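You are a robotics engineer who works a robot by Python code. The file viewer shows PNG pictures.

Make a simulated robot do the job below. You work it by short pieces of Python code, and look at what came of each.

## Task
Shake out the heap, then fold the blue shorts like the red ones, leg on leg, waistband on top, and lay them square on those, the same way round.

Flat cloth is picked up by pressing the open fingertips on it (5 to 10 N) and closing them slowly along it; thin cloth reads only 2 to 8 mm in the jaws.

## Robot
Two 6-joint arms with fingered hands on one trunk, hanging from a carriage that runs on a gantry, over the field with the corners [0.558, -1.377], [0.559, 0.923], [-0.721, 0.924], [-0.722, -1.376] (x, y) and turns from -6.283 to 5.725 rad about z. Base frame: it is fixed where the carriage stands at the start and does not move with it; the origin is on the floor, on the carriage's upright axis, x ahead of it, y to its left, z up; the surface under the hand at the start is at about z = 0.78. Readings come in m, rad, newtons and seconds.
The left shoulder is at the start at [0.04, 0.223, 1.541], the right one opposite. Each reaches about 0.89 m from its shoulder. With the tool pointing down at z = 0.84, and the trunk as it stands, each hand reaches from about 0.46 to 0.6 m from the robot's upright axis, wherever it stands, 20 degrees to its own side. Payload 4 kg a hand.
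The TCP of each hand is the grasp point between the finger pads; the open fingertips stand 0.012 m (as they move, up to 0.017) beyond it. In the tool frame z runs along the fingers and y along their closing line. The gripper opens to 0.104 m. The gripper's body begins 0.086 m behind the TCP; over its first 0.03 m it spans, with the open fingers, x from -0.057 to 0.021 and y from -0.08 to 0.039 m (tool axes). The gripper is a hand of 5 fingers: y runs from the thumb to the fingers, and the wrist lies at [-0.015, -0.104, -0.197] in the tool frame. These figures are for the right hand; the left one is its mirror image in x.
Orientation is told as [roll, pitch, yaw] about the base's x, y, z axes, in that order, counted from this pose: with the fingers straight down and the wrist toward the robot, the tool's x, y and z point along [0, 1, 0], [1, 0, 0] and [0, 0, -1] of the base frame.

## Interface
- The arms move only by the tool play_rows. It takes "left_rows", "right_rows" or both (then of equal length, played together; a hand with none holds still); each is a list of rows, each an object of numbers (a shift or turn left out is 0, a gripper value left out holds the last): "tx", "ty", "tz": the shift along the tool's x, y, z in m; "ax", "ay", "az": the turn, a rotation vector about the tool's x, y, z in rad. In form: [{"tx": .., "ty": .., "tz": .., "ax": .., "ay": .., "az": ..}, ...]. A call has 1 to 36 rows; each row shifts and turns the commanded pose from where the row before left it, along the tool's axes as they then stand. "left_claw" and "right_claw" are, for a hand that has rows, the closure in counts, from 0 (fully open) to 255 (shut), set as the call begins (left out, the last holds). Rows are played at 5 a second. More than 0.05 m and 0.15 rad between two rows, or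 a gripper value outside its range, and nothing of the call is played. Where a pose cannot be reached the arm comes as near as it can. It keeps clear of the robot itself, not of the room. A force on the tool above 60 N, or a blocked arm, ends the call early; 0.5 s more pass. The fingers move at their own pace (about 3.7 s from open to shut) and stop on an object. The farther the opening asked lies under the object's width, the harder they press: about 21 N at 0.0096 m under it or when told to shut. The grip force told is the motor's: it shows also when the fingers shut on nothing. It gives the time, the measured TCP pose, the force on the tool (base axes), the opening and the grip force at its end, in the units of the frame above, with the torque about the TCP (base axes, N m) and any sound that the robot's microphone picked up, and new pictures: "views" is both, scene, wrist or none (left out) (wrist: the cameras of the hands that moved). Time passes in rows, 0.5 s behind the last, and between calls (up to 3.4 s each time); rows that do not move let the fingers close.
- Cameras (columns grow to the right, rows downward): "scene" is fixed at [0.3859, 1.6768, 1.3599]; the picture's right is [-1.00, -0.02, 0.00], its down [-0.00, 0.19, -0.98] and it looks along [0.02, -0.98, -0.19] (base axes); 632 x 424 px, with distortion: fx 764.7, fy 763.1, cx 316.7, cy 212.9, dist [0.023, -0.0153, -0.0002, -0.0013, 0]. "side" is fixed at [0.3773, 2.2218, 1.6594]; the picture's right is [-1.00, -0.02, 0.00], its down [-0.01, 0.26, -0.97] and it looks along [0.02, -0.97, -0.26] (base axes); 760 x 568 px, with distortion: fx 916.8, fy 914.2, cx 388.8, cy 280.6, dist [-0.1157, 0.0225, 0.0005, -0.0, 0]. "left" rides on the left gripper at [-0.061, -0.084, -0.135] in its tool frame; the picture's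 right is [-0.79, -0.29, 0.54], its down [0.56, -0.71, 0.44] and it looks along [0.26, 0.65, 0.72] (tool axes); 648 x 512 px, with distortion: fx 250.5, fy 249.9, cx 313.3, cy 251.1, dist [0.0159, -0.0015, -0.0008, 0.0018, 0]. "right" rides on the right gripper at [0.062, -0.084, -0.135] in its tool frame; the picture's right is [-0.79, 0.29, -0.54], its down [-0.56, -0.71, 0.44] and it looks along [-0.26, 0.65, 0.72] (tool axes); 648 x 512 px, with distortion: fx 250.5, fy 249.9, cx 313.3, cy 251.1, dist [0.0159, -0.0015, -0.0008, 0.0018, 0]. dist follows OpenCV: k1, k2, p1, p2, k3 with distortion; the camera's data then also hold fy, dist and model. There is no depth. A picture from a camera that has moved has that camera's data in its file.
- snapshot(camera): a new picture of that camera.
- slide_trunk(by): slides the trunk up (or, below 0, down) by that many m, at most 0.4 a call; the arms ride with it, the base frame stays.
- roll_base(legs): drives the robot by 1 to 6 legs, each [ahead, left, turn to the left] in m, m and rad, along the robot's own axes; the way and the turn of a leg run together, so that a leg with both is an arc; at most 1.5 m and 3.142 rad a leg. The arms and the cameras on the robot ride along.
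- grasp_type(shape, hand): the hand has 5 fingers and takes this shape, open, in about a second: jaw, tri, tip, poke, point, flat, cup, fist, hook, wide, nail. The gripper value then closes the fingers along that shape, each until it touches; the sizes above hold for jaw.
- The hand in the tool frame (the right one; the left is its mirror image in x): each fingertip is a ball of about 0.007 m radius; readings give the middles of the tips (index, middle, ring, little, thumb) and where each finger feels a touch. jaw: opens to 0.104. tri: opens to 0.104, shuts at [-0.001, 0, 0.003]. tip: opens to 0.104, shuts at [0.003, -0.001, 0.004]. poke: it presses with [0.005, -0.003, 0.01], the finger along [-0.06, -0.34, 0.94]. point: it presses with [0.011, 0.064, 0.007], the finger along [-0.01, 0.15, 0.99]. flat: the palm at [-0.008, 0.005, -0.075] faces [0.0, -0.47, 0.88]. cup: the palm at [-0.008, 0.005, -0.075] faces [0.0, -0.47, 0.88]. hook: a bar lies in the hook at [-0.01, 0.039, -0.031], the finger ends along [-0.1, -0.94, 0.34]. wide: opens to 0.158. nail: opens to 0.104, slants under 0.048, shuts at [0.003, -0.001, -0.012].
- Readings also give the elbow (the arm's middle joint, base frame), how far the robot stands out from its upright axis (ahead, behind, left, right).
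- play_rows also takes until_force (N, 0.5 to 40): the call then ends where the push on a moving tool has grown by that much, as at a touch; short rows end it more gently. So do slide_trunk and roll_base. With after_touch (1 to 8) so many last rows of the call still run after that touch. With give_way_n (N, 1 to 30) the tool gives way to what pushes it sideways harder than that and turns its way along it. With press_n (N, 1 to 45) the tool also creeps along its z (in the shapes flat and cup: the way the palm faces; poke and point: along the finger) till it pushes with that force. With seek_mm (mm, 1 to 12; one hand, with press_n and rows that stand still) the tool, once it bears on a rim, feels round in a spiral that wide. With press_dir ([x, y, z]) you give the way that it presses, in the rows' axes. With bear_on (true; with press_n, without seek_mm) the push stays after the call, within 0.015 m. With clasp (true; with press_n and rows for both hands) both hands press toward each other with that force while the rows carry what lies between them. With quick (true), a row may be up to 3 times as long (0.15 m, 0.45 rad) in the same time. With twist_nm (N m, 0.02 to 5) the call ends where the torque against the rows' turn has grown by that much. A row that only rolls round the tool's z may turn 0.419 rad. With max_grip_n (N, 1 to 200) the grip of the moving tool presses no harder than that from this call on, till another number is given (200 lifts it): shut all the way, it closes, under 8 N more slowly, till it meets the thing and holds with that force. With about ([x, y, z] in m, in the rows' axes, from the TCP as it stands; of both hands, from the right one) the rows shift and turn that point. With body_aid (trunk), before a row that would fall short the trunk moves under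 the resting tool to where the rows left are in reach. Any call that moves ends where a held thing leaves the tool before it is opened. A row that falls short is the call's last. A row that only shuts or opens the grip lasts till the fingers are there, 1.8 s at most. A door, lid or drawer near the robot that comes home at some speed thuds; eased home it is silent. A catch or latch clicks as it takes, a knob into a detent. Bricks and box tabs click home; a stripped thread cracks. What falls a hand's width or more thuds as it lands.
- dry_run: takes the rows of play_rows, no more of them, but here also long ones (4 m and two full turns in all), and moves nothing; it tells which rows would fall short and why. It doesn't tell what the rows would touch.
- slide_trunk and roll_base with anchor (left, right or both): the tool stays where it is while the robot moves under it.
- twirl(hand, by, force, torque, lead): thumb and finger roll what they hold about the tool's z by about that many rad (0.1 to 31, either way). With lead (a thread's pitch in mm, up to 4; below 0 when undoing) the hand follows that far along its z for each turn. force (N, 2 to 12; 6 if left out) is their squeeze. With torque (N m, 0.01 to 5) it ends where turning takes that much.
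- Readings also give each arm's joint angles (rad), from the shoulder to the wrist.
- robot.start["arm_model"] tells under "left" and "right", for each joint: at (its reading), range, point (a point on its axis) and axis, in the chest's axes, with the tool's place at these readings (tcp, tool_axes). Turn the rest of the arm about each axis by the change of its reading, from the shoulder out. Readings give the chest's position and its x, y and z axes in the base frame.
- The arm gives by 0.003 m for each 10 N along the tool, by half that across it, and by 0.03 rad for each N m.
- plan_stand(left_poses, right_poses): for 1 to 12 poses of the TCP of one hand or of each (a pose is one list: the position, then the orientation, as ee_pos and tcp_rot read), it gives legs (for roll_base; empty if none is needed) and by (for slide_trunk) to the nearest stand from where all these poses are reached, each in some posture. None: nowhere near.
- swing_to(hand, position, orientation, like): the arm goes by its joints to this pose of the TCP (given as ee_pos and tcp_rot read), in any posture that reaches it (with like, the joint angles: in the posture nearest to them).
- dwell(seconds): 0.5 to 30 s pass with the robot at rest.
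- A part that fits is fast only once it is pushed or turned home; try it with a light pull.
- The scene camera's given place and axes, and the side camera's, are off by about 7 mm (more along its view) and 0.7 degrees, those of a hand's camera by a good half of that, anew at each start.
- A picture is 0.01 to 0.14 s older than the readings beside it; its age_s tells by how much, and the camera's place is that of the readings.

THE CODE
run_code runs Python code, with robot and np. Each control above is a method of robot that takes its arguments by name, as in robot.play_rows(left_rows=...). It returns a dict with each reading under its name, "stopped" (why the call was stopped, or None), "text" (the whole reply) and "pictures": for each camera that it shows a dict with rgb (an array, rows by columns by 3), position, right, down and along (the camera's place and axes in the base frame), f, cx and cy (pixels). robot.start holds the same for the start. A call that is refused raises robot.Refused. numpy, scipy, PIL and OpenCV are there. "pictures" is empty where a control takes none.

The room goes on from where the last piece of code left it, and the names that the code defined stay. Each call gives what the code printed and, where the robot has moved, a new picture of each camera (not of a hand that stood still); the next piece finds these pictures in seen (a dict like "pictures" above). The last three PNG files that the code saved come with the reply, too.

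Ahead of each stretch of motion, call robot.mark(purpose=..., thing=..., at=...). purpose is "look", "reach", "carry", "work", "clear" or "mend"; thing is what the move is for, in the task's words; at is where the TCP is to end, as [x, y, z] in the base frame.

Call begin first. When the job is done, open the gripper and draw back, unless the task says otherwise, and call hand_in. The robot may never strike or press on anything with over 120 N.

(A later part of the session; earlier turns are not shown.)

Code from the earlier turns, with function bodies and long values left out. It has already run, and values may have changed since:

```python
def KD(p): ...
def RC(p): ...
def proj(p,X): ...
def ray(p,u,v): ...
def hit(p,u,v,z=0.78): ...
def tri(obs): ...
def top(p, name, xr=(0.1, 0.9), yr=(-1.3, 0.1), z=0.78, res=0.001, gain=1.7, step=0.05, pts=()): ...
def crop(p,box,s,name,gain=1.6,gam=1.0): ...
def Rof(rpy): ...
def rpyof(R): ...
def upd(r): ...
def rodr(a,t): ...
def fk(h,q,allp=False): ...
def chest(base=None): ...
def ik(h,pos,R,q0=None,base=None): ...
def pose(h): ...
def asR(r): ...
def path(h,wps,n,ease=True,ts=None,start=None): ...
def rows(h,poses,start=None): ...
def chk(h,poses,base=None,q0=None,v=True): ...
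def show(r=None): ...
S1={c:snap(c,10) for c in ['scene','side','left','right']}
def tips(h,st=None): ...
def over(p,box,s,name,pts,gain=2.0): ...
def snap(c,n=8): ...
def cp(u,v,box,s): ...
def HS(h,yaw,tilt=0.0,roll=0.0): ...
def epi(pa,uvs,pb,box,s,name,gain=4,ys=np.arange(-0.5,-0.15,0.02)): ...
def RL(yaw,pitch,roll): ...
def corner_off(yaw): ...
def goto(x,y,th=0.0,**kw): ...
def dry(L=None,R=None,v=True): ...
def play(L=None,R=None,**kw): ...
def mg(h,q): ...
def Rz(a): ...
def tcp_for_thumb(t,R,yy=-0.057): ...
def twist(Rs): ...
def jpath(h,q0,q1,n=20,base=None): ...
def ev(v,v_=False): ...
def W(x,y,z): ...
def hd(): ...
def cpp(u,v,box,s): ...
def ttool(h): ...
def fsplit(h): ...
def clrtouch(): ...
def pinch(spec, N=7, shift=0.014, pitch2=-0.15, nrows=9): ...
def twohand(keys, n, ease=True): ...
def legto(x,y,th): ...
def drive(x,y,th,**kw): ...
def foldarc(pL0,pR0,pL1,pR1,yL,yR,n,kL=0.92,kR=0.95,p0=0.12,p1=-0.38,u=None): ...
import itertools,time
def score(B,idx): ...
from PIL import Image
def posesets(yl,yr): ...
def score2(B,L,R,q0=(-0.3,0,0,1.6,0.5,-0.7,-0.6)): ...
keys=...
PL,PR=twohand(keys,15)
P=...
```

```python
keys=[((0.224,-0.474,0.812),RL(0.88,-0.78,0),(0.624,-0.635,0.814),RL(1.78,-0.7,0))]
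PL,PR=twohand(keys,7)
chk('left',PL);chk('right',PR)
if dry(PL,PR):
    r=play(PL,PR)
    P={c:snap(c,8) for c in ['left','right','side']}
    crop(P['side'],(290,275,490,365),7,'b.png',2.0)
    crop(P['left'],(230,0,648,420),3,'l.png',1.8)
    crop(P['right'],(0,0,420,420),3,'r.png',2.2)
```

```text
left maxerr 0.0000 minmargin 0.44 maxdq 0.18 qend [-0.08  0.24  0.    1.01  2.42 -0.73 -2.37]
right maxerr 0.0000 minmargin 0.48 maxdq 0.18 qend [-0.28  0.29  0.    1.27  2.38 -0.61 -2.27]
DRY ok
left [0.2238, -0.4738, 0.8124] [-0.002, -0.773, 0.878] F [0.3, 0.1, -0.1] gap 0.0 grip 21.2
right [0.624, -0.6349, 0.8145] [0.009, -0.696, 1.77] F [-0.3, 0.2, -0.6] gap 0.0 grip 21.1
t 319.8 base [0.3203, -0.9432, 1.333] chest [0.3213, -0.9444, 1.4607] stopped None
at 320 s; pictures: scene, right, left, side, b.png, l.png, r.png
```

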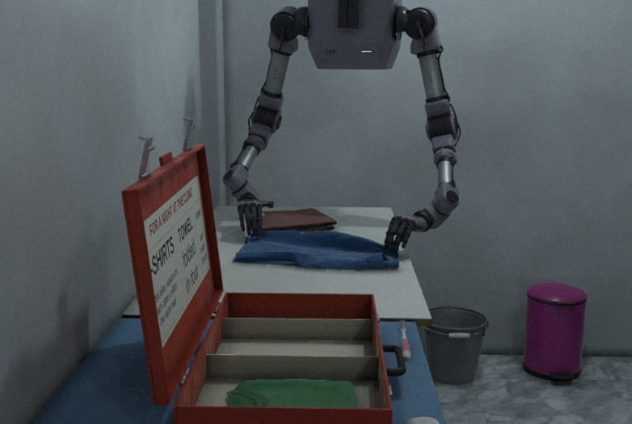

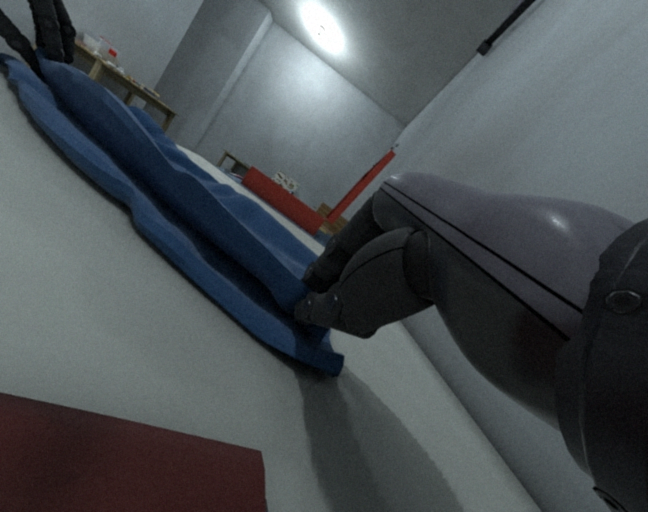

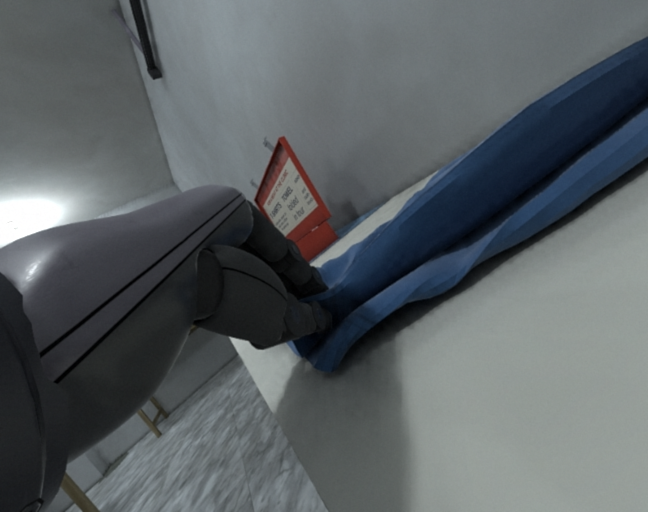

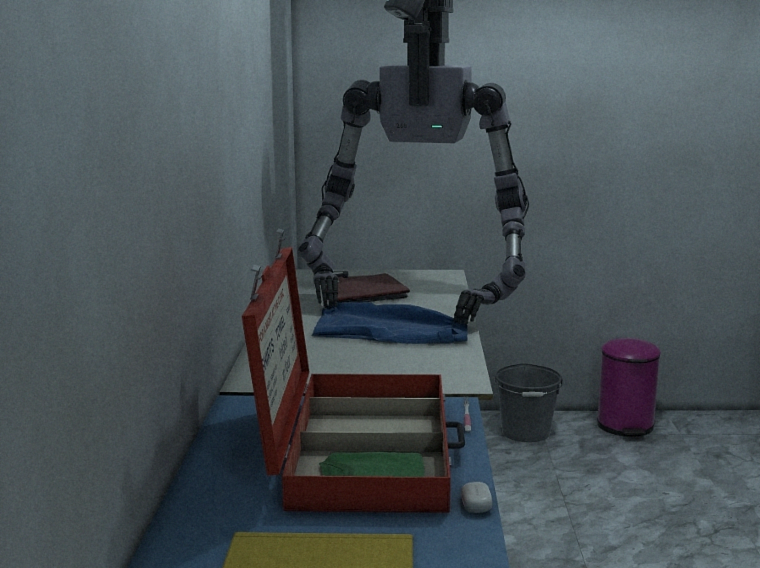

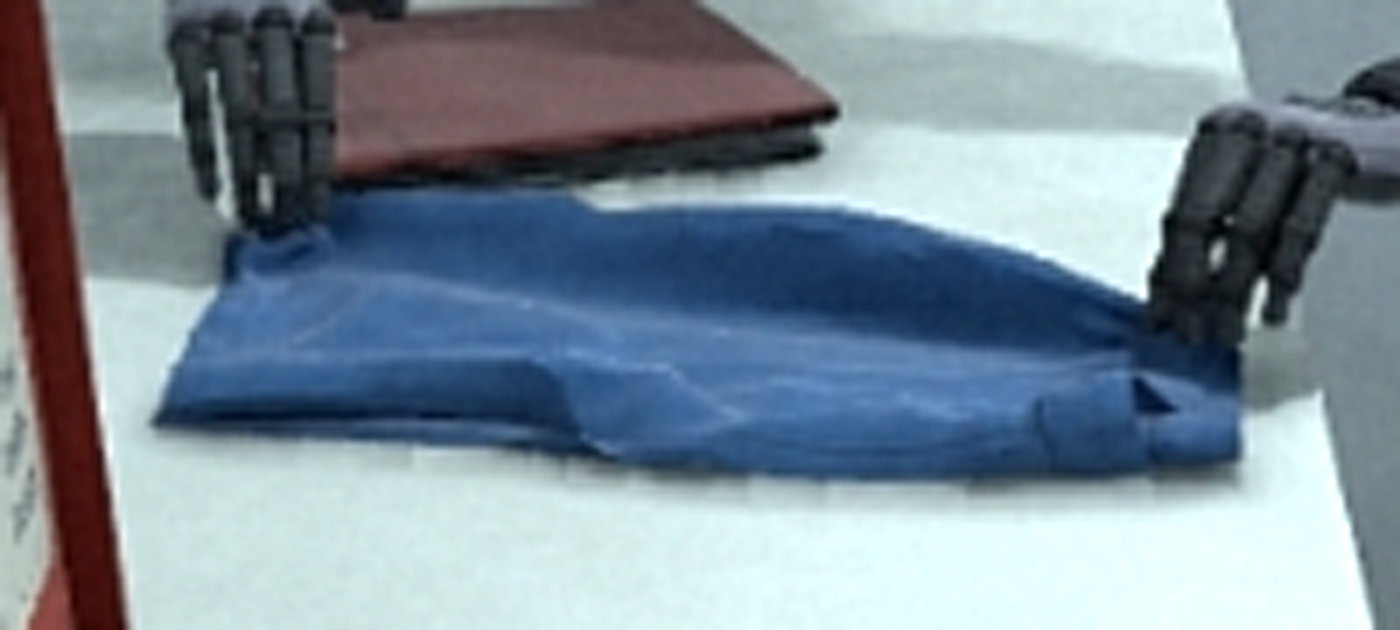

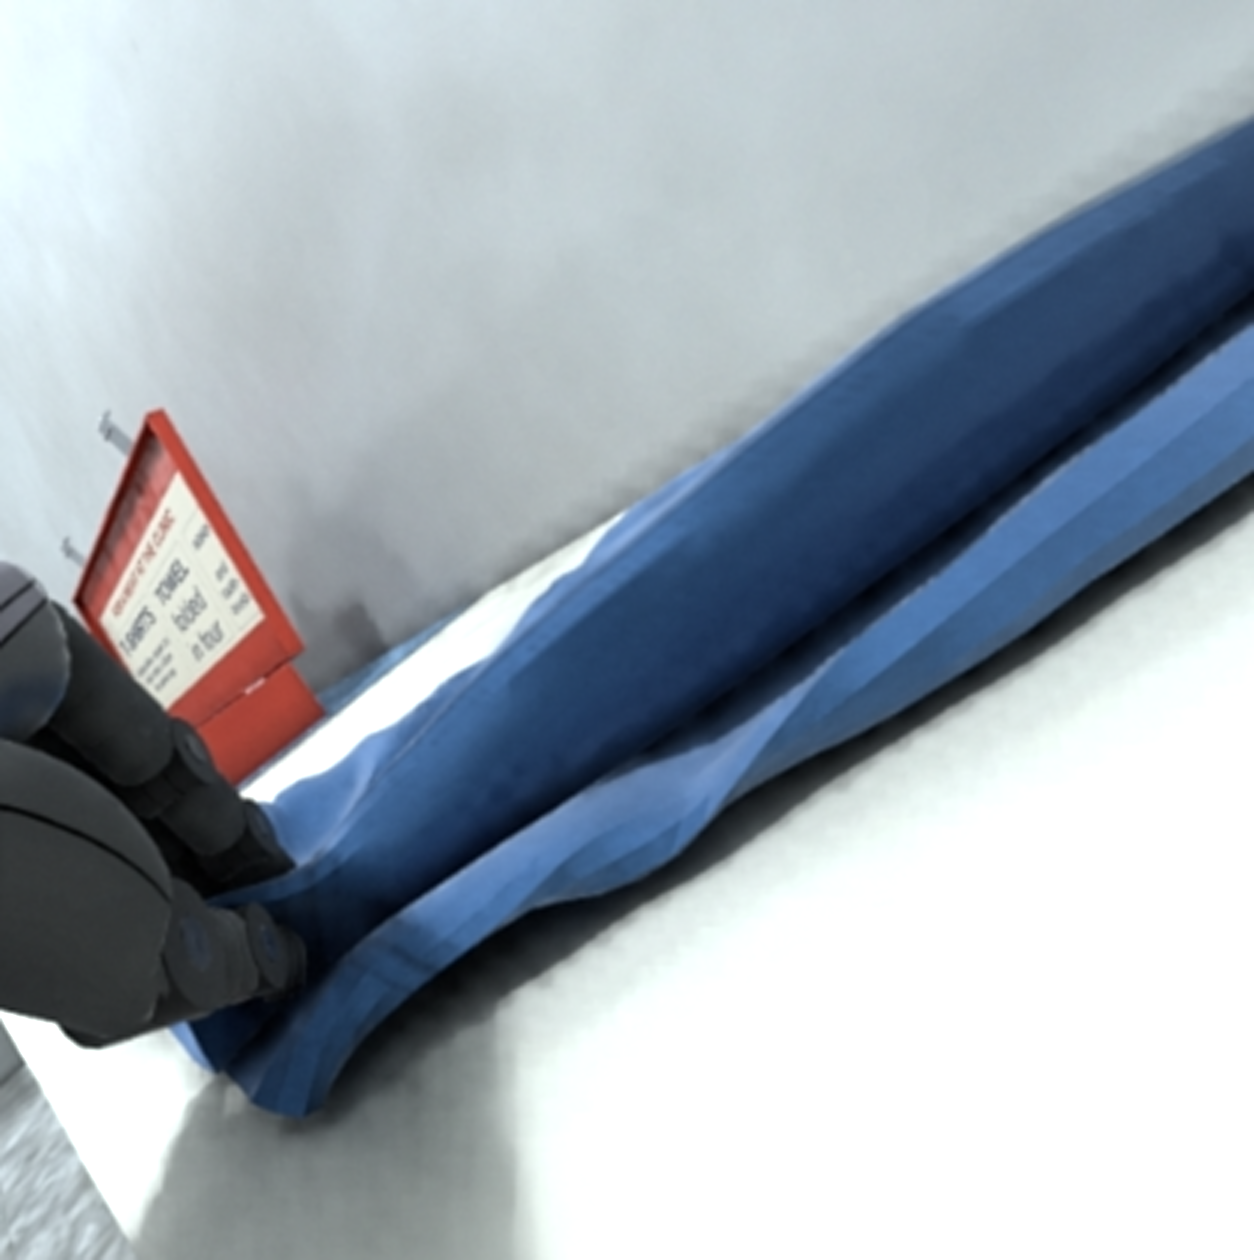

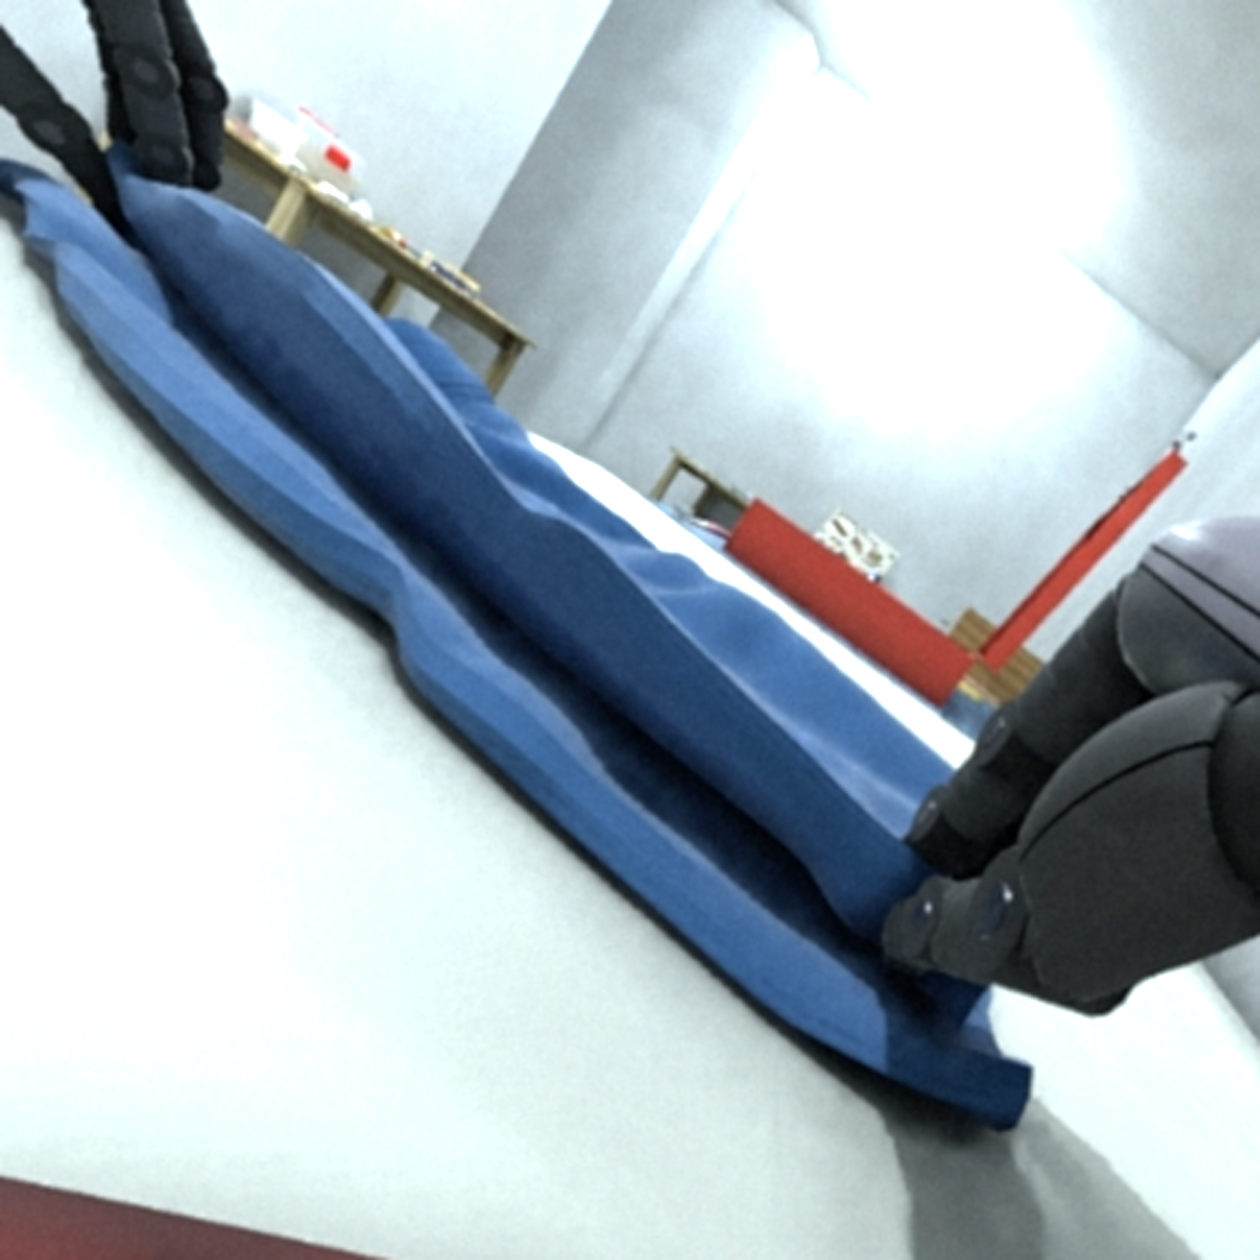

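```python
wl=[((0.221,-0.479,0.824),RL(0.88,-0.77,0)),((0.205,-0.499,0.835),RL(0.86,-0.72,0)),((0.198,-0.51,0.885),RL(0.8,-0.48,0)),((0.20,-0.53,0.99),RL(0.8,-0.05,0))]
wr=[((0.625,-0.641,0.825),RL(1.78,-0.7,0)),((0.630,-0.665,0.838),RL(1.8,-0.65,0)),((0.636,-0.675,0.89),RL(1.88,-0.44,0)),((0.63,-0.62,0.99),RL(1.9,-0.03,0))]
ts=[0,0.25,0.42,0.66,1.0]
PL=path('left',wl,23,ease=False,ts=ts);PR=path('right',wr,23,ease=False,ts=ts)
chk('left',PL);chk('right',PR)
if dry(PL,PR):
    robot.mark(purpose='clear',thing='blue shorts',at=[0.63,-0.62,0.99])
    r=play(PL,PR,left_claw=165,right_claw=165)
    P={c:snap(c,8) for c in ['scene','side','left','right']};P9=P
    crop(P['side'],(290,275,490,365),7,'b.png',2.0)
    top(P['left'],'tl.png',(0.1,0.8),(-0.8,-0.2),0.80,0.0008,1.7,0.05)
    top(P['right'],'tr.png',(0.1,0.8),(-0.8,-0.2),0.80,0.0008,2.0,0.05)
```

```text
left maxerr 0.0000 minmargin 0.31 maxdq 0.23 qend [-0.27  0.02  0.    2.2   0.36 -1.32 -0.5 ]
right maxerr 0.0000 minmargin 0.35 maxdq 0.22 qend [-0.22  0.07  0.    2.16  0.4  -1.35 -0.5 ]
DRY ok
left [0.1987, -0.5303, 0.9897] [0.002, -0.058, 0.801] F [0.0, 0.1, -0.4] gap 0.036 grip 0.1
right [0.6288, -0.6212, 0.9901] [-0.002, -0.033, 1.899] F [0.2, -0.2, -0.2] gap 0.0382 grip 0.1
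t 325.2 base [0.3202, -0.9433, 1.333] chest [0.3213, -0.9443, 1.4606] stopped None
at 325 s; pictures: scene, right, left, side, b.png, tl.png, tr.png
```

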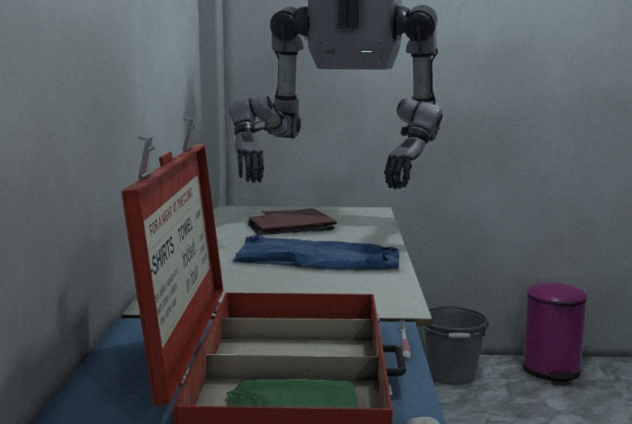

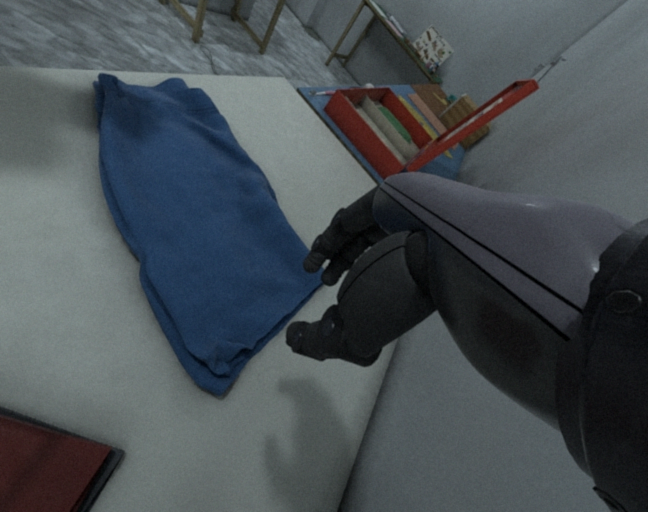

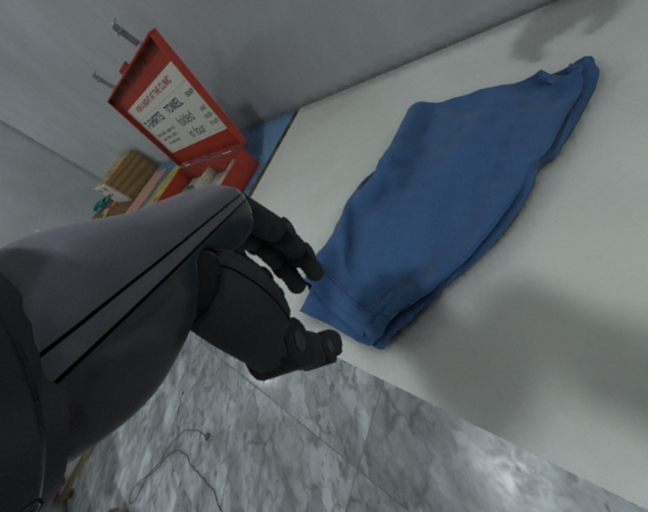

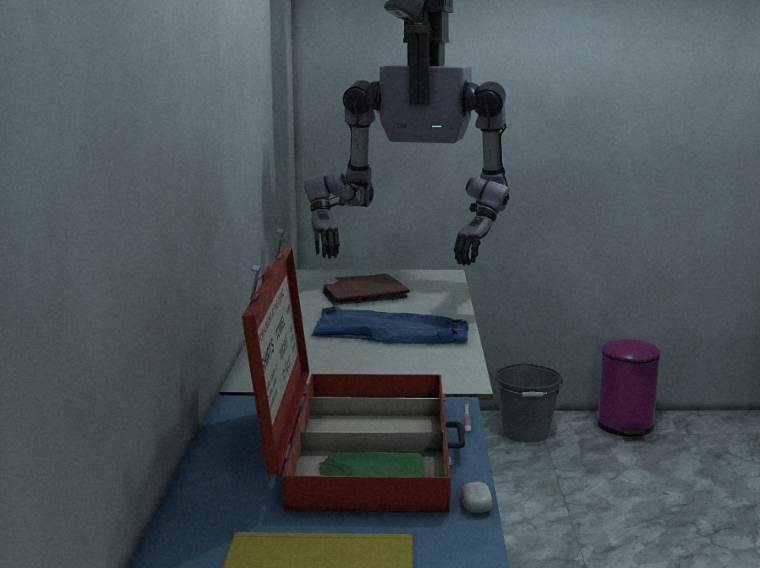

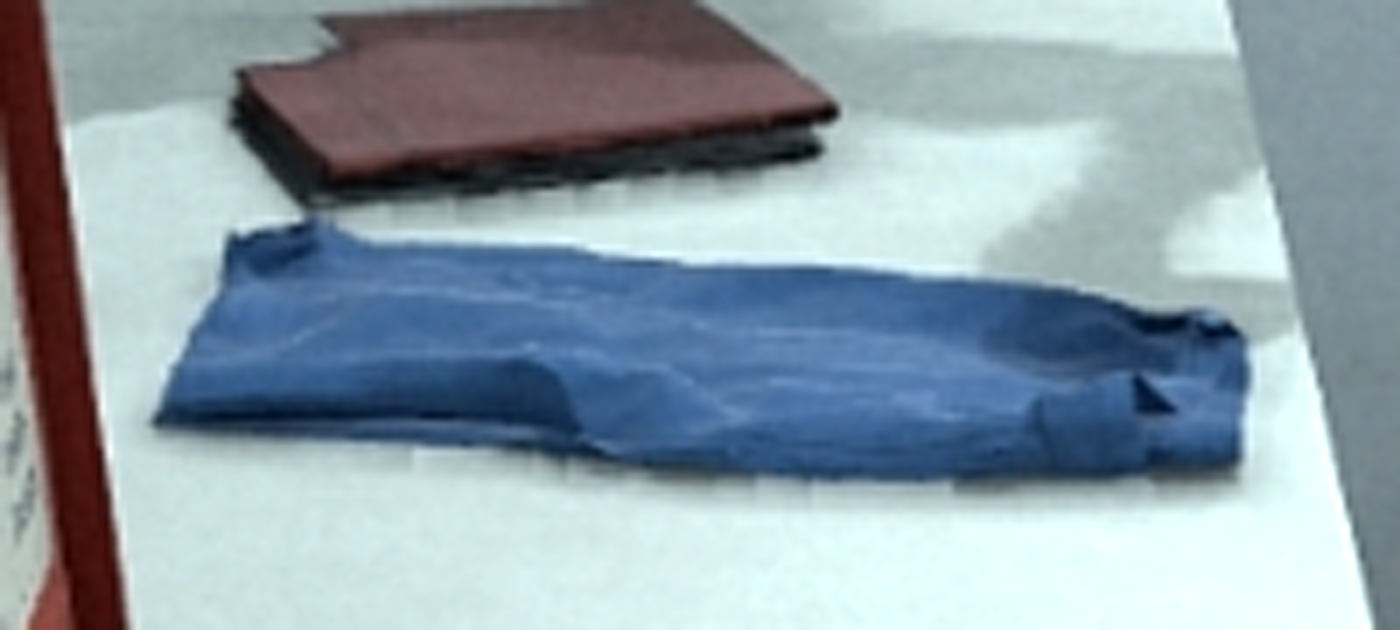

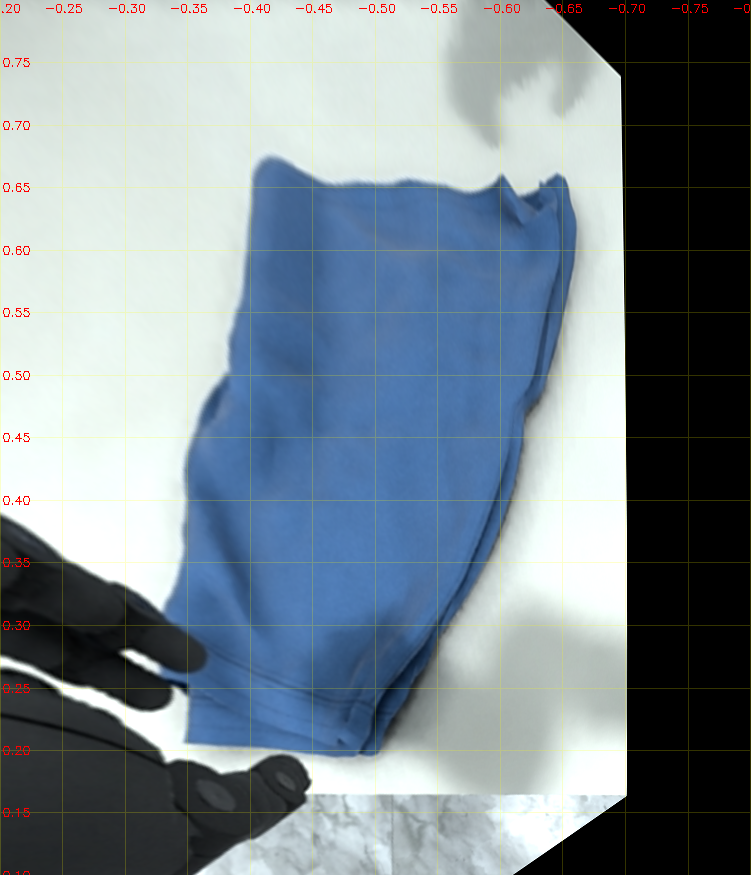

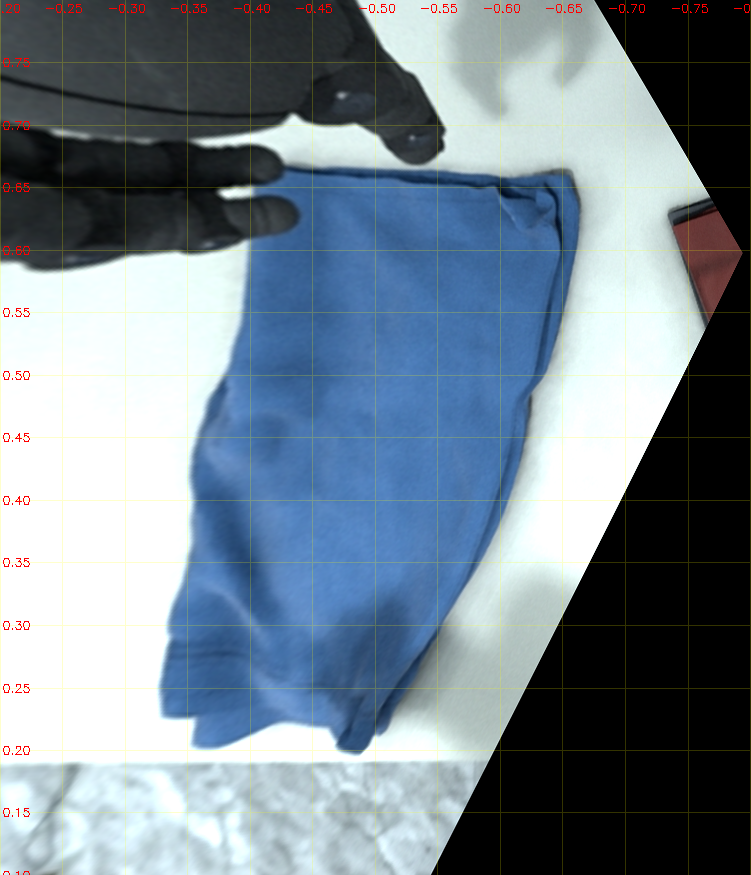

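```python
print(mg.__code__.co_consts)
for zc in (1.46,1.36):
  for ah in (0.5,0.6):
    for yaw,lean in ((0.0,0.3),(0.0,0.5),(0.25,0.3),(0.25,0.45),(0.45,0.3)):
        out=[]
        for pt,z in ((-0.05,0.795),(0.2,1.0),(0.55,0.82)):
            best=None
            for sg in (1,-1):
                R=RL(yaw,pt,sg*lean)
                if (R@np.array([-0.015,-0.104,-0.197]))[1]<(RL(yaw,pt,-sg*lean)@np.array([-0.015,-0.104,-0.197]))[1]:
                    q,e,m=ik('right',np.array([ah,-0.052,z]),R,q0=np.array([0.2,-0.2,0,1.3,0.3,-0.9,-0.4]),base=[0,0,0,zc])
                    out.append((sg,np.round(q[[0,1,3,5]],2).tolist(),round(e,3),round(mg('right',q),2)))
        print(zc,ah,yaw,lean,out)
```

```text
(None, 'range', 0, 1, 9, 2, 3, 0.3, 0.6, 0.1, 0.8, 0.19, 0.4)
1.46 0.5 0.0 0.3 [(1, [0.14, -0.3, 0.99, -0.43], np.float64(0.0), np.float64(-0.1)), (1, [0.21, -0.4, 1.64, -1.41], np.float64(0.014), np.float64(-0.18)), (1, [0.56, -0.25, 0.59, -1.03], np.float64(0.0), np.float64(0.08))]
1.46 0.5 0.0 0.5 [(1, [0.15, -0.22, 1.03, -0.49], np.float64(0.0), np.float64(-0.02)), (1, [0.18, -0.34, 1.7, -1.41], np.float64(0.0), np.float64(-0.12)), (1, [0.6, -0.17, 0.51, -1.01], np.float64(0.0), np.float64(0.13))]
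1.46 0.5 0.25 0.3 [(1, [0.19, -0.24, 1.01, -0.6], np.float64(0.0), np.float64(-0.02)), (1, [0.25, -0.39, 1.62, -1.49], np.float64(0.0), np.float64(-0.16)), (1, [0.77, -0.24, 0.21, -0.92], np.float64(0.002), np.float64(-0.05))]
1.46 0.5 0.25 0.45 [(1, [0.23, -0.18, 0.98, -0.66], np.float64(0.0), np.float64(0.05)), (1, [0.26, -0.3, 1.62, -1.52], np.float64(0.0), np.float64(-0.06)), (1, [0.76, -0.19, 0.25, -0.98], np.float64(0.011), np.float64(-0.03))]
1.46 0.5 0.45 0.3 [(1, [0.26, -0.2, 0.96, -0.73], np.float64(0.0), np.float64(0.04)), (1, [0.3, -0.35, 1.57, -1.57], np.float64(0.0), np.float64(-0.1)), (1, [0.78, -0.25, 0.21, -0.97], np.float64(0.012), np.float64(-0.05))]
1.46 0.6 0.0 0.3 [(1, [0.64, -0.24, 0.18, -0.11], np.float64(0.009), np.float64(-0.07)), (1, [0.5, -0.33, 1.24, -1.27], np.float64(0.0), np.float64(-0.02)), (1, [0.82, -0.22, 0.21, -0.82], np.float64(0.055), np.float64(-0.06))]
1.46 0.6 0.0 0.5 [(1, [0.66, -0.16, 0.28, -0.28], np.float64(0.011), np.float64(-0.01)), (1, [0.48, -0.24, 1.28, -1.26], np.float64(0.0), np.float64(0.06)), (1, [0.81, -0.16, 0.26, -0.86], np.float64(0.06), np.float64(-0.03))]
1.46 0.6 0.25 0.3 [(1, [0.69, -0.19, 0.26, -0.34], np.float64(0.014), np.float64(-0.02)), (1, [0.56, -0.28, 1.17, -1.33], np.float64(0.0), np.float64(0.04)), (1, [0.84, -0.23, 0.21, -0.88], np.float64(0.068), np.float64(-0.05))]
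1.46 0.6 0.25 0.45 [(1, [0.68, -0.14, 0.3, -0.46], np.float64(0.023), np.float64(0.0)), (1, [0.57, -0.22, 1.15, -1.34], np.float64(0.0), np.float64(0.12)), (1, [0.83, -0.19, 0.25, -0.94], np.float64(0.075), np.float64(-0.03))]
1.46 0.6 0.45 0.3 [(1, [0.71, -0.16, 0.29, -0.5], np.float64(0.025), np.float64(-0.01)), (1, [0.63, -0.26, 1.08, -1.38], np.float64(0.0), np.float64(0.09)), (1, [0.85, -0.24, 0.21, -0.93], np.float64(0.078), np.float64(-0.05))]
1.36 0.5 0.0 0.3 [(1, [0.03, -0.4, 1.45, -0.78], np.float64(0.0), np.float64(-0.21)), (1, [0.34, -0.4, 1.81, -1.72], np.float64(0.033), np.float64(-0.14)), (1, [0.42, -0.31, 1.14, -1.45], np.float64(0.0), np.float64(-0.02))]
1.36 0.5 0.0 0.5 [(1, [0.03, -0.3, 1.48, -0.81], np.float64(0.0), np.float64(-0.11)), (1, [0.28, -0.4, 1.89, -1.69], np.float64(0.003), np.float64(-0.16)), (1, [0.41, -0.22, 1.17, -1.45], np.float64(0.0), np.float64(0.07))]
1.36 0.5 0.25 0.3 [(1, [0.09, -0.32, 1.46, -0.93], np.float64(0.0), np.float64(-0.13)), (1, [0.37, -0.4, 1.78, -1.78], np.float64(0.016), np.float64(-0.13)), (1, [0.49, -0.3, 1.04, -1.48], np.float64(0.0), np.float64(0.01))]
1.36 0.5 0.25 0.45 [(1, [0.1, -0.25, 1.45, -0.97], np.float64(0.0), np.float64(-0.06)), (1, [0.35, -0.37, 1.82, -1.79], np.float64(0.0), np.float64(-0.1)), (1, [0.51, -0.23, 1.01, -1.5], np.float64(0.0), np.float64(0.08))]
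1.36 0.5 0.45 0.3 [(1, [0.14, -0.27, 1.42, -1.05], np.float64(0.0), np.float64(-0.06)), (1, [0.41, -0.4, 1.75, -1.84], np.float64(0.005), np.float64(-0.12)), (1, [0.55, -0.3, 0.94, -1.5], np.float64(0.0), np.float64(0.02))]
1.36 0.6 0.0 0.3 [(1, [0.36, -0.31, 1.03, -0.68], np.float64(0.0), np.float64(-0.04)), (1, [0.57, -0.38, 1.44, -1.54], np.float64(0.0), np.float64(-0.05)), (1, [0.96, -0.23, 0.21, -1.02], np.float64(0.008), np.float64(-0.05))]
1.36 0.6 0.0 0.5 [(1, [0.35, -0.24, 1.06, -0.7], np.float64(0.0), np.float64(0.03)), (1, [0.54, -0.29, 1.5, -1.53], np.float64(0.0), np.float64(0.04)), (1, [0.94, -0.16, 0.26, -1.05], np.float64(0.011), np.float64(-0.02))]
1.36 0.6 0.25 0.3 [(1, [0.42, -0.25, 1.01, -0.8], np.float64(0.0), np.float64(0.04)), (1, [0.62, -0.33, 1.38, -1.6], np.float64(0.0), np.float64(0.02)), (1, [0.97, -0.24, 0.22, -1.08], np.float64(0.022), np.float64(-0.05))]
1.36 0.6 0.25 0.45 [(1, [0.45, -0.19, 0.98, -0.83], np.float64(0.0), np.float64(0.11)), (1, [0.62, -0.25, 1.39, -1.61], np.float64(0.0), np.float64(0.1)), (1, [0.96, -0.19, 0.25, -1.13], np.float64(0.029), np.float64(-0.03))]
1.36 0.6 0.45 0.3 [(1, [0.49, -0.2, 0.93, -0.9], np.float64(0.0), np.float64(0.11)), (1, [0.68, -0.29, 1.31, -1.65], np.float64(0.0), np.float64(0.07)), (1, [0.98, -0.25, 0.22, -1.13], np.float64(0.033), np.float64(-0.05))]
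at 325 s; pictures: none, as the robot has not moved
```

```python
def sc1(h,B,A,q0=(-0.3,0,0,1.6,0.3,-0.7,-0.4)):
    worst=9;we=0;qs=[];q=np.array(q0)
    for p,Rm in A:
        q,e,m=ik(h,np.array(p),Rm,q0=q,base=B);worst=min(worst,mg(h,q));we=max(we,e);qs.append(np.round(q[[0,1,3,4,5]],2).tolist())
    return (worst if we<1e-3 else -we-1),qs
y0=-0.05
A=[((0.22,-0.44,0.794),RL(y0,-0.04,0)),((0.245,-0.441,0.794),RL(y0,-0.12,0)),((0.28,-0.443,0.9),RL(y0,-0.15,0)),((0.36,-0.447,0.97),RL(y0,0,0)),((0.45,-0.452,0.99),RL(y0,0.2,0)),((0.55,-0.457,0.9),RL(y0,0.45,0)),((0.65,-0.462,0.83),RL(y0,0.6,0)),((0.70,-0.465,0.85),RL(y0,0.55,0))]
for idx in (range(8),range(5),range(4,8)):
    res=[]
    for bx,by,zc in itertools.product((-0.15,-0.08,0.0,0.08,0.14,0.2,0.26),(-0.66,-0.70),(1.30,1.38,1.46)):
        B=[bx,by,-0.05,zc];res.append((sc1('left',B,[A[i] for i in idx]),B))
    res.sort(key=lambda x:-x[0][0])
    for x in res[:4]: print(round(x[0][0],3),x[1],x[0][1])
    print()
```

```text
-1.013 [0.08, -0.66, -0.05, 1.38] [[-1.0, -0.19, 2.07, 0.06, -0.39], [-0.96, -0.18, 2.04, 0.09, -0.32], [-1.0, -0.3, 2.42, 0.11, -0.64], [-0.54, -0.4, 2.51, -0.16, -1.31], [-0.07, -0.28, 2.31, -0.25, -1.77], [0.24, -0.13, 1.65, -0.13, -1.69], [0.69, -0.07, 0.7, -0.06, -1.35], [1.0, -0.07, 0.18, -0.05, -1.08]]
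-1.016 [0.08, -0.7, -0.05, 1.38] [[-1.01, -0.02, 2.05, 0.01, -0.35], [-0.97, -0.01, 2.01, 0.01, -0.28], [-1.03, -0.03, 2.38, 0.01, -0.56], [-0.59, -0.04, 2.51, -0.02, -1.27], [-0.1, -0.03, 2.35, -0.02, -1.8], [0.23, -0.01, 1.67, -0.01, -1.7], [0.69, -0.01, 0.7, -0.01, -1.35], [1.0, -0.01, 0.18, -0.01, -1.08]]
-1.035 [0.0, -0.66, -0.05, 1.3] [[-0.86, -0.25, 2.34, -0.01, -0.79], [-0.82, -0.24, 2.3, 0.01, -0.71], [-0.66, -0.36, 2.51, -0.06, -1.04], [-0.08, -0.37, 2.51, -0.29, -1.75], [0.29, -0.21, 2.18, -0.23, -2.01], [0.53, -0.1, 1.48, -0.1, -1.81], [1.1, -0.06, 0.18, -0.03, -1.21], [1.15, -0.06, 0.18, -0.04, -1.16]]
-1.035 [0.0, -0.7, -0.05, 1.3] [[-0.89, 0.0, 2.32, 0.0, -0.75], [-0.85, 0.0, 2.28, -0.0, -0.67], [-0.75, 0.05, 2.51, -0.0, -0.95], [-0.11, -0.06, 2.51, -0.06, -1.77], [0.26, -0.0, 2.21, -0.01, -2.01], [0.52, -0.0, 1.5, -0.0, -1.82], [1.1, -0.0, 0.18, -0.0, -1.22], [1.15, -0.01, 0.18, -0.01, -1.17]]

0.216 [-0.15, -0.7, -0.05, 1.38] [[-0.38, 0.03, 1.85, 0.02, -0.78], [-0.35, 0.03, 1.79, 0.02, -0.68], [-0.28, 0.03, 2.07, 0.02, -0.99], [0.11, 0.03, 1.97, 0.03, -1.44], [0.51, 0.02, 1.52, 0.02, -1.59]]
0.212 [-0.15, -0.7, -0.05, 1.3] [[-0.4, 0.04, 2.12, 0.02, -1.03], [-0.37, 0.04, 2.07, 0.02, -0.93], [-0.21, 0.05, 2.28, 0.03, -1.27], [0.23, 0.04, 2.11, 0.03, -1.7], [0.61, 0.02, 1.63, 0.02, -1.79]]
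0.21 [-0.15, -0.7, -0.05, 1.46] [[-0.31, 0.02, 1.52, 0.02, -0.53], [-0.27, 0.02, 1.46, 0.02, -0.43], [-0.27, 0.03, 1.81, 0.02, -0.74], [0.04, 0.03, 1.78, 0.02, -1.18], [0.45, 0.02, 1.35, 0.02, -1.36]]
0.207 [-0.08, -0.7, -0.05, 1.38] [[-0.58, 0.02, 1.96, 0.01, -0.69], [-0.54, 0.02, 1.91, 0.01, -0.6], [-0.49, 0.02, 2.21, 0.01, -0.92], [-0.08, 0.02, 2.19, 0.02, -1.46], [0.32, 0.01, 1.82, 0.01, -1.69]]

0.103 [0.14, -0.7, -0.05, 1.46] [[-0.4, -0.05, 2.31, -0.03, -1.46], [0.03, -0.02, 1.66, -0.02, -1.49], [0.52, -0.01, 0.73, -0.01, -1.21], [0.71, -0.01, 0.47, -0.01, -1.08]]
0.094 [0.2, -0.7, -0.05, 1.46] [[-0.6, -0.08, 2.42, -0.04, -1.37], [-0.15, -0.04, 1.84, -0.03, -1.5], [0.28, -0.02, 1.11, -0.02, -1.34], [0.4, -0.02, 1.0, -0.02, -1.3]]
0.015 [0.26, -0.7, -0.05, 1.46] [[-0.82, -0.11, 2.5, -0.04, -1.23], [-0.32, -0.05, 1.99, -0.05, -1.47], [0.09, -0.03, 1.36, -0.03, -1.4], [0.19, -0.03, 1.29, -0.03, -1.39]]
0.006 [0.14, -0.7, -0.05, 1.38] [[-0.28, -0.06, 2.51, -0.05, -1.78], [0.06, -0.03, 1.88, -0.03, -1.75], [0.44, -0.01, 1.14, -0.01, -1.53], [0.58, -0.01, 0.98, -0.01, -1.46]]
at 325 s; pictures: none, as the robot has not moved
```

```python
show()
```

```text
left [0.1987, -0.5303, 0.9897] [0.002, -0.058, 0.801] F [0.0, 0.1, -0.4] gap 0.036 grip 0.1
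right [0.6288, -0.6212, 0.9901] [-0.002, -0.033, 1.899] F [0.2, -0.2, -0.2] gap 0.0382 grip 0.1
t 325.2 base [0.3202, -0.9433, 1.333] chest [0.3213, -0.9443, 1.4606] stopped None
at 325 s; pictures: none, as the robot has not moved
```

```python
P10={c:snap(c,8) for c in ['scene','side','left','right']}
crop(P10['side'],(230,255,560,385),4,'a.png',gain=1.5)
a=top(P10['left'],None,xr=(0.1,0.85),yr=(-1.15,-0.2),z=0.795,res=0.001)
b=top(P10['right'],None,xr=(0.1,0.85),yr=(-1.15,-0.2),z=0.795,res=0.001)
Image.fromarray(a).save('b.png');Image.fromarray(b).save('c.png')
```

```text
at 325 s; pictures: a.png, b.png, c.png
```

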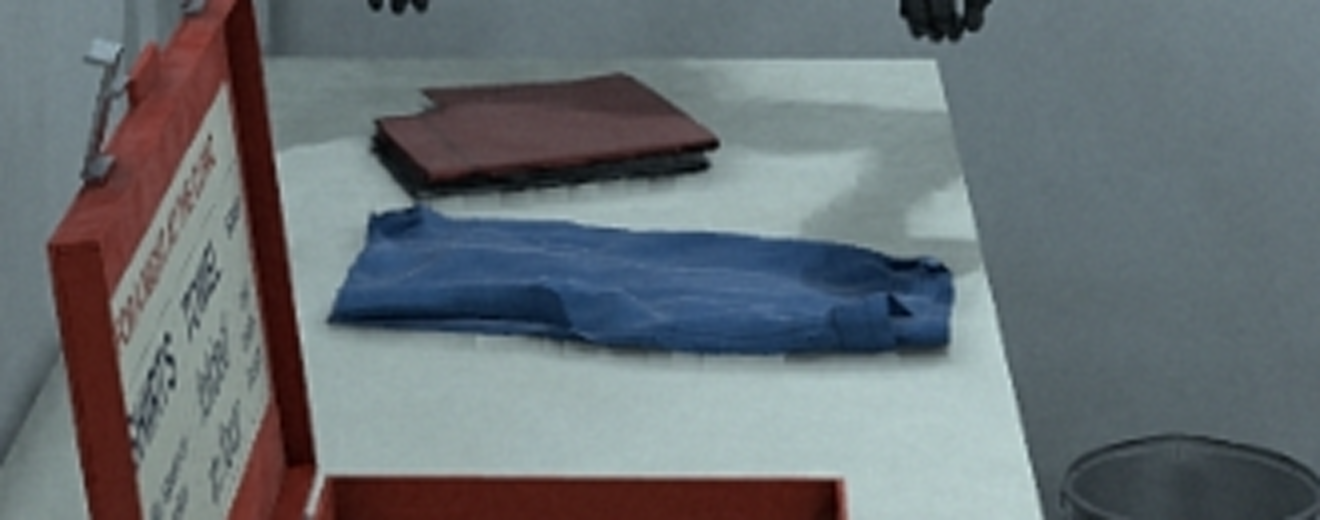

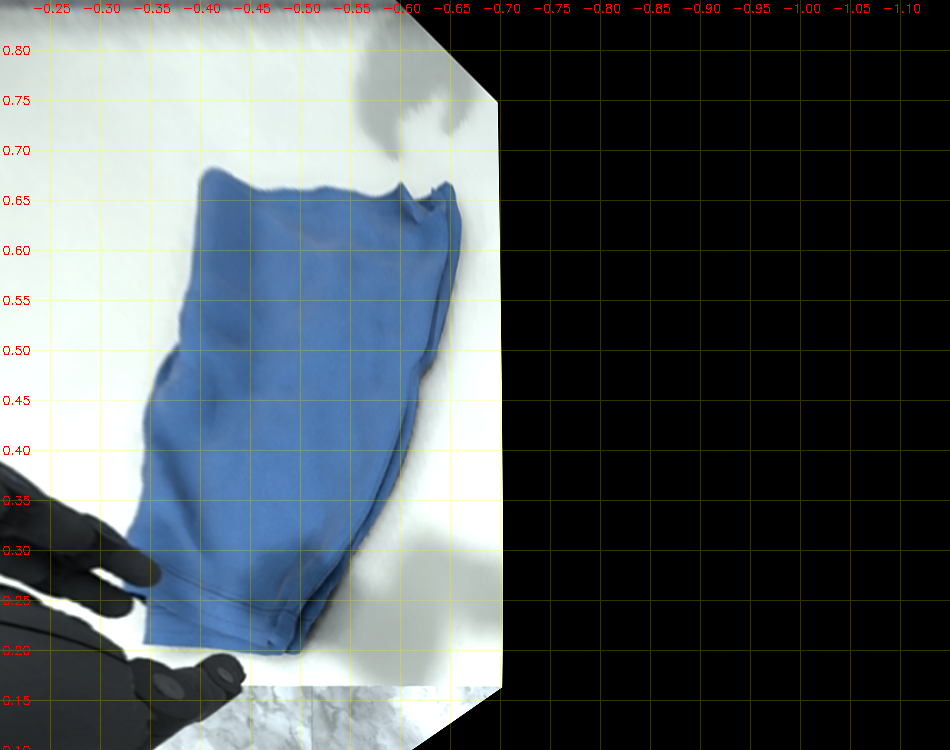

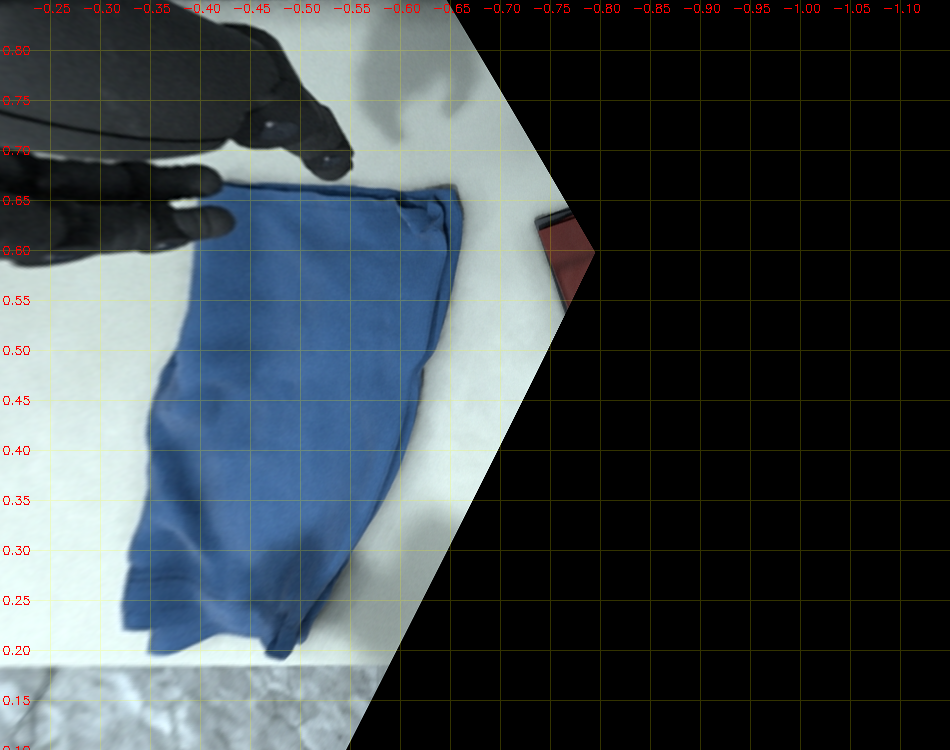

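```python
top(S1['right'],'a.png',xr=(0.25,0.8),yr=(-1.2,-0.65),z=0.80,res=0.0006,gain=2.2)
crop(P10['side'],(420,305,485,355),16,'b.png',gain=1.7)
Image.fromarray(np.hstack([crop(P10['left'],(0,0,648,512),1.3,None,gain=1.6),crop(P10['right'],(0,0,648,512),1.3,None,gain=1.6)])).save('c.png')
```

```text
at 325 s; pictures: a.png, b.png, c.png
```

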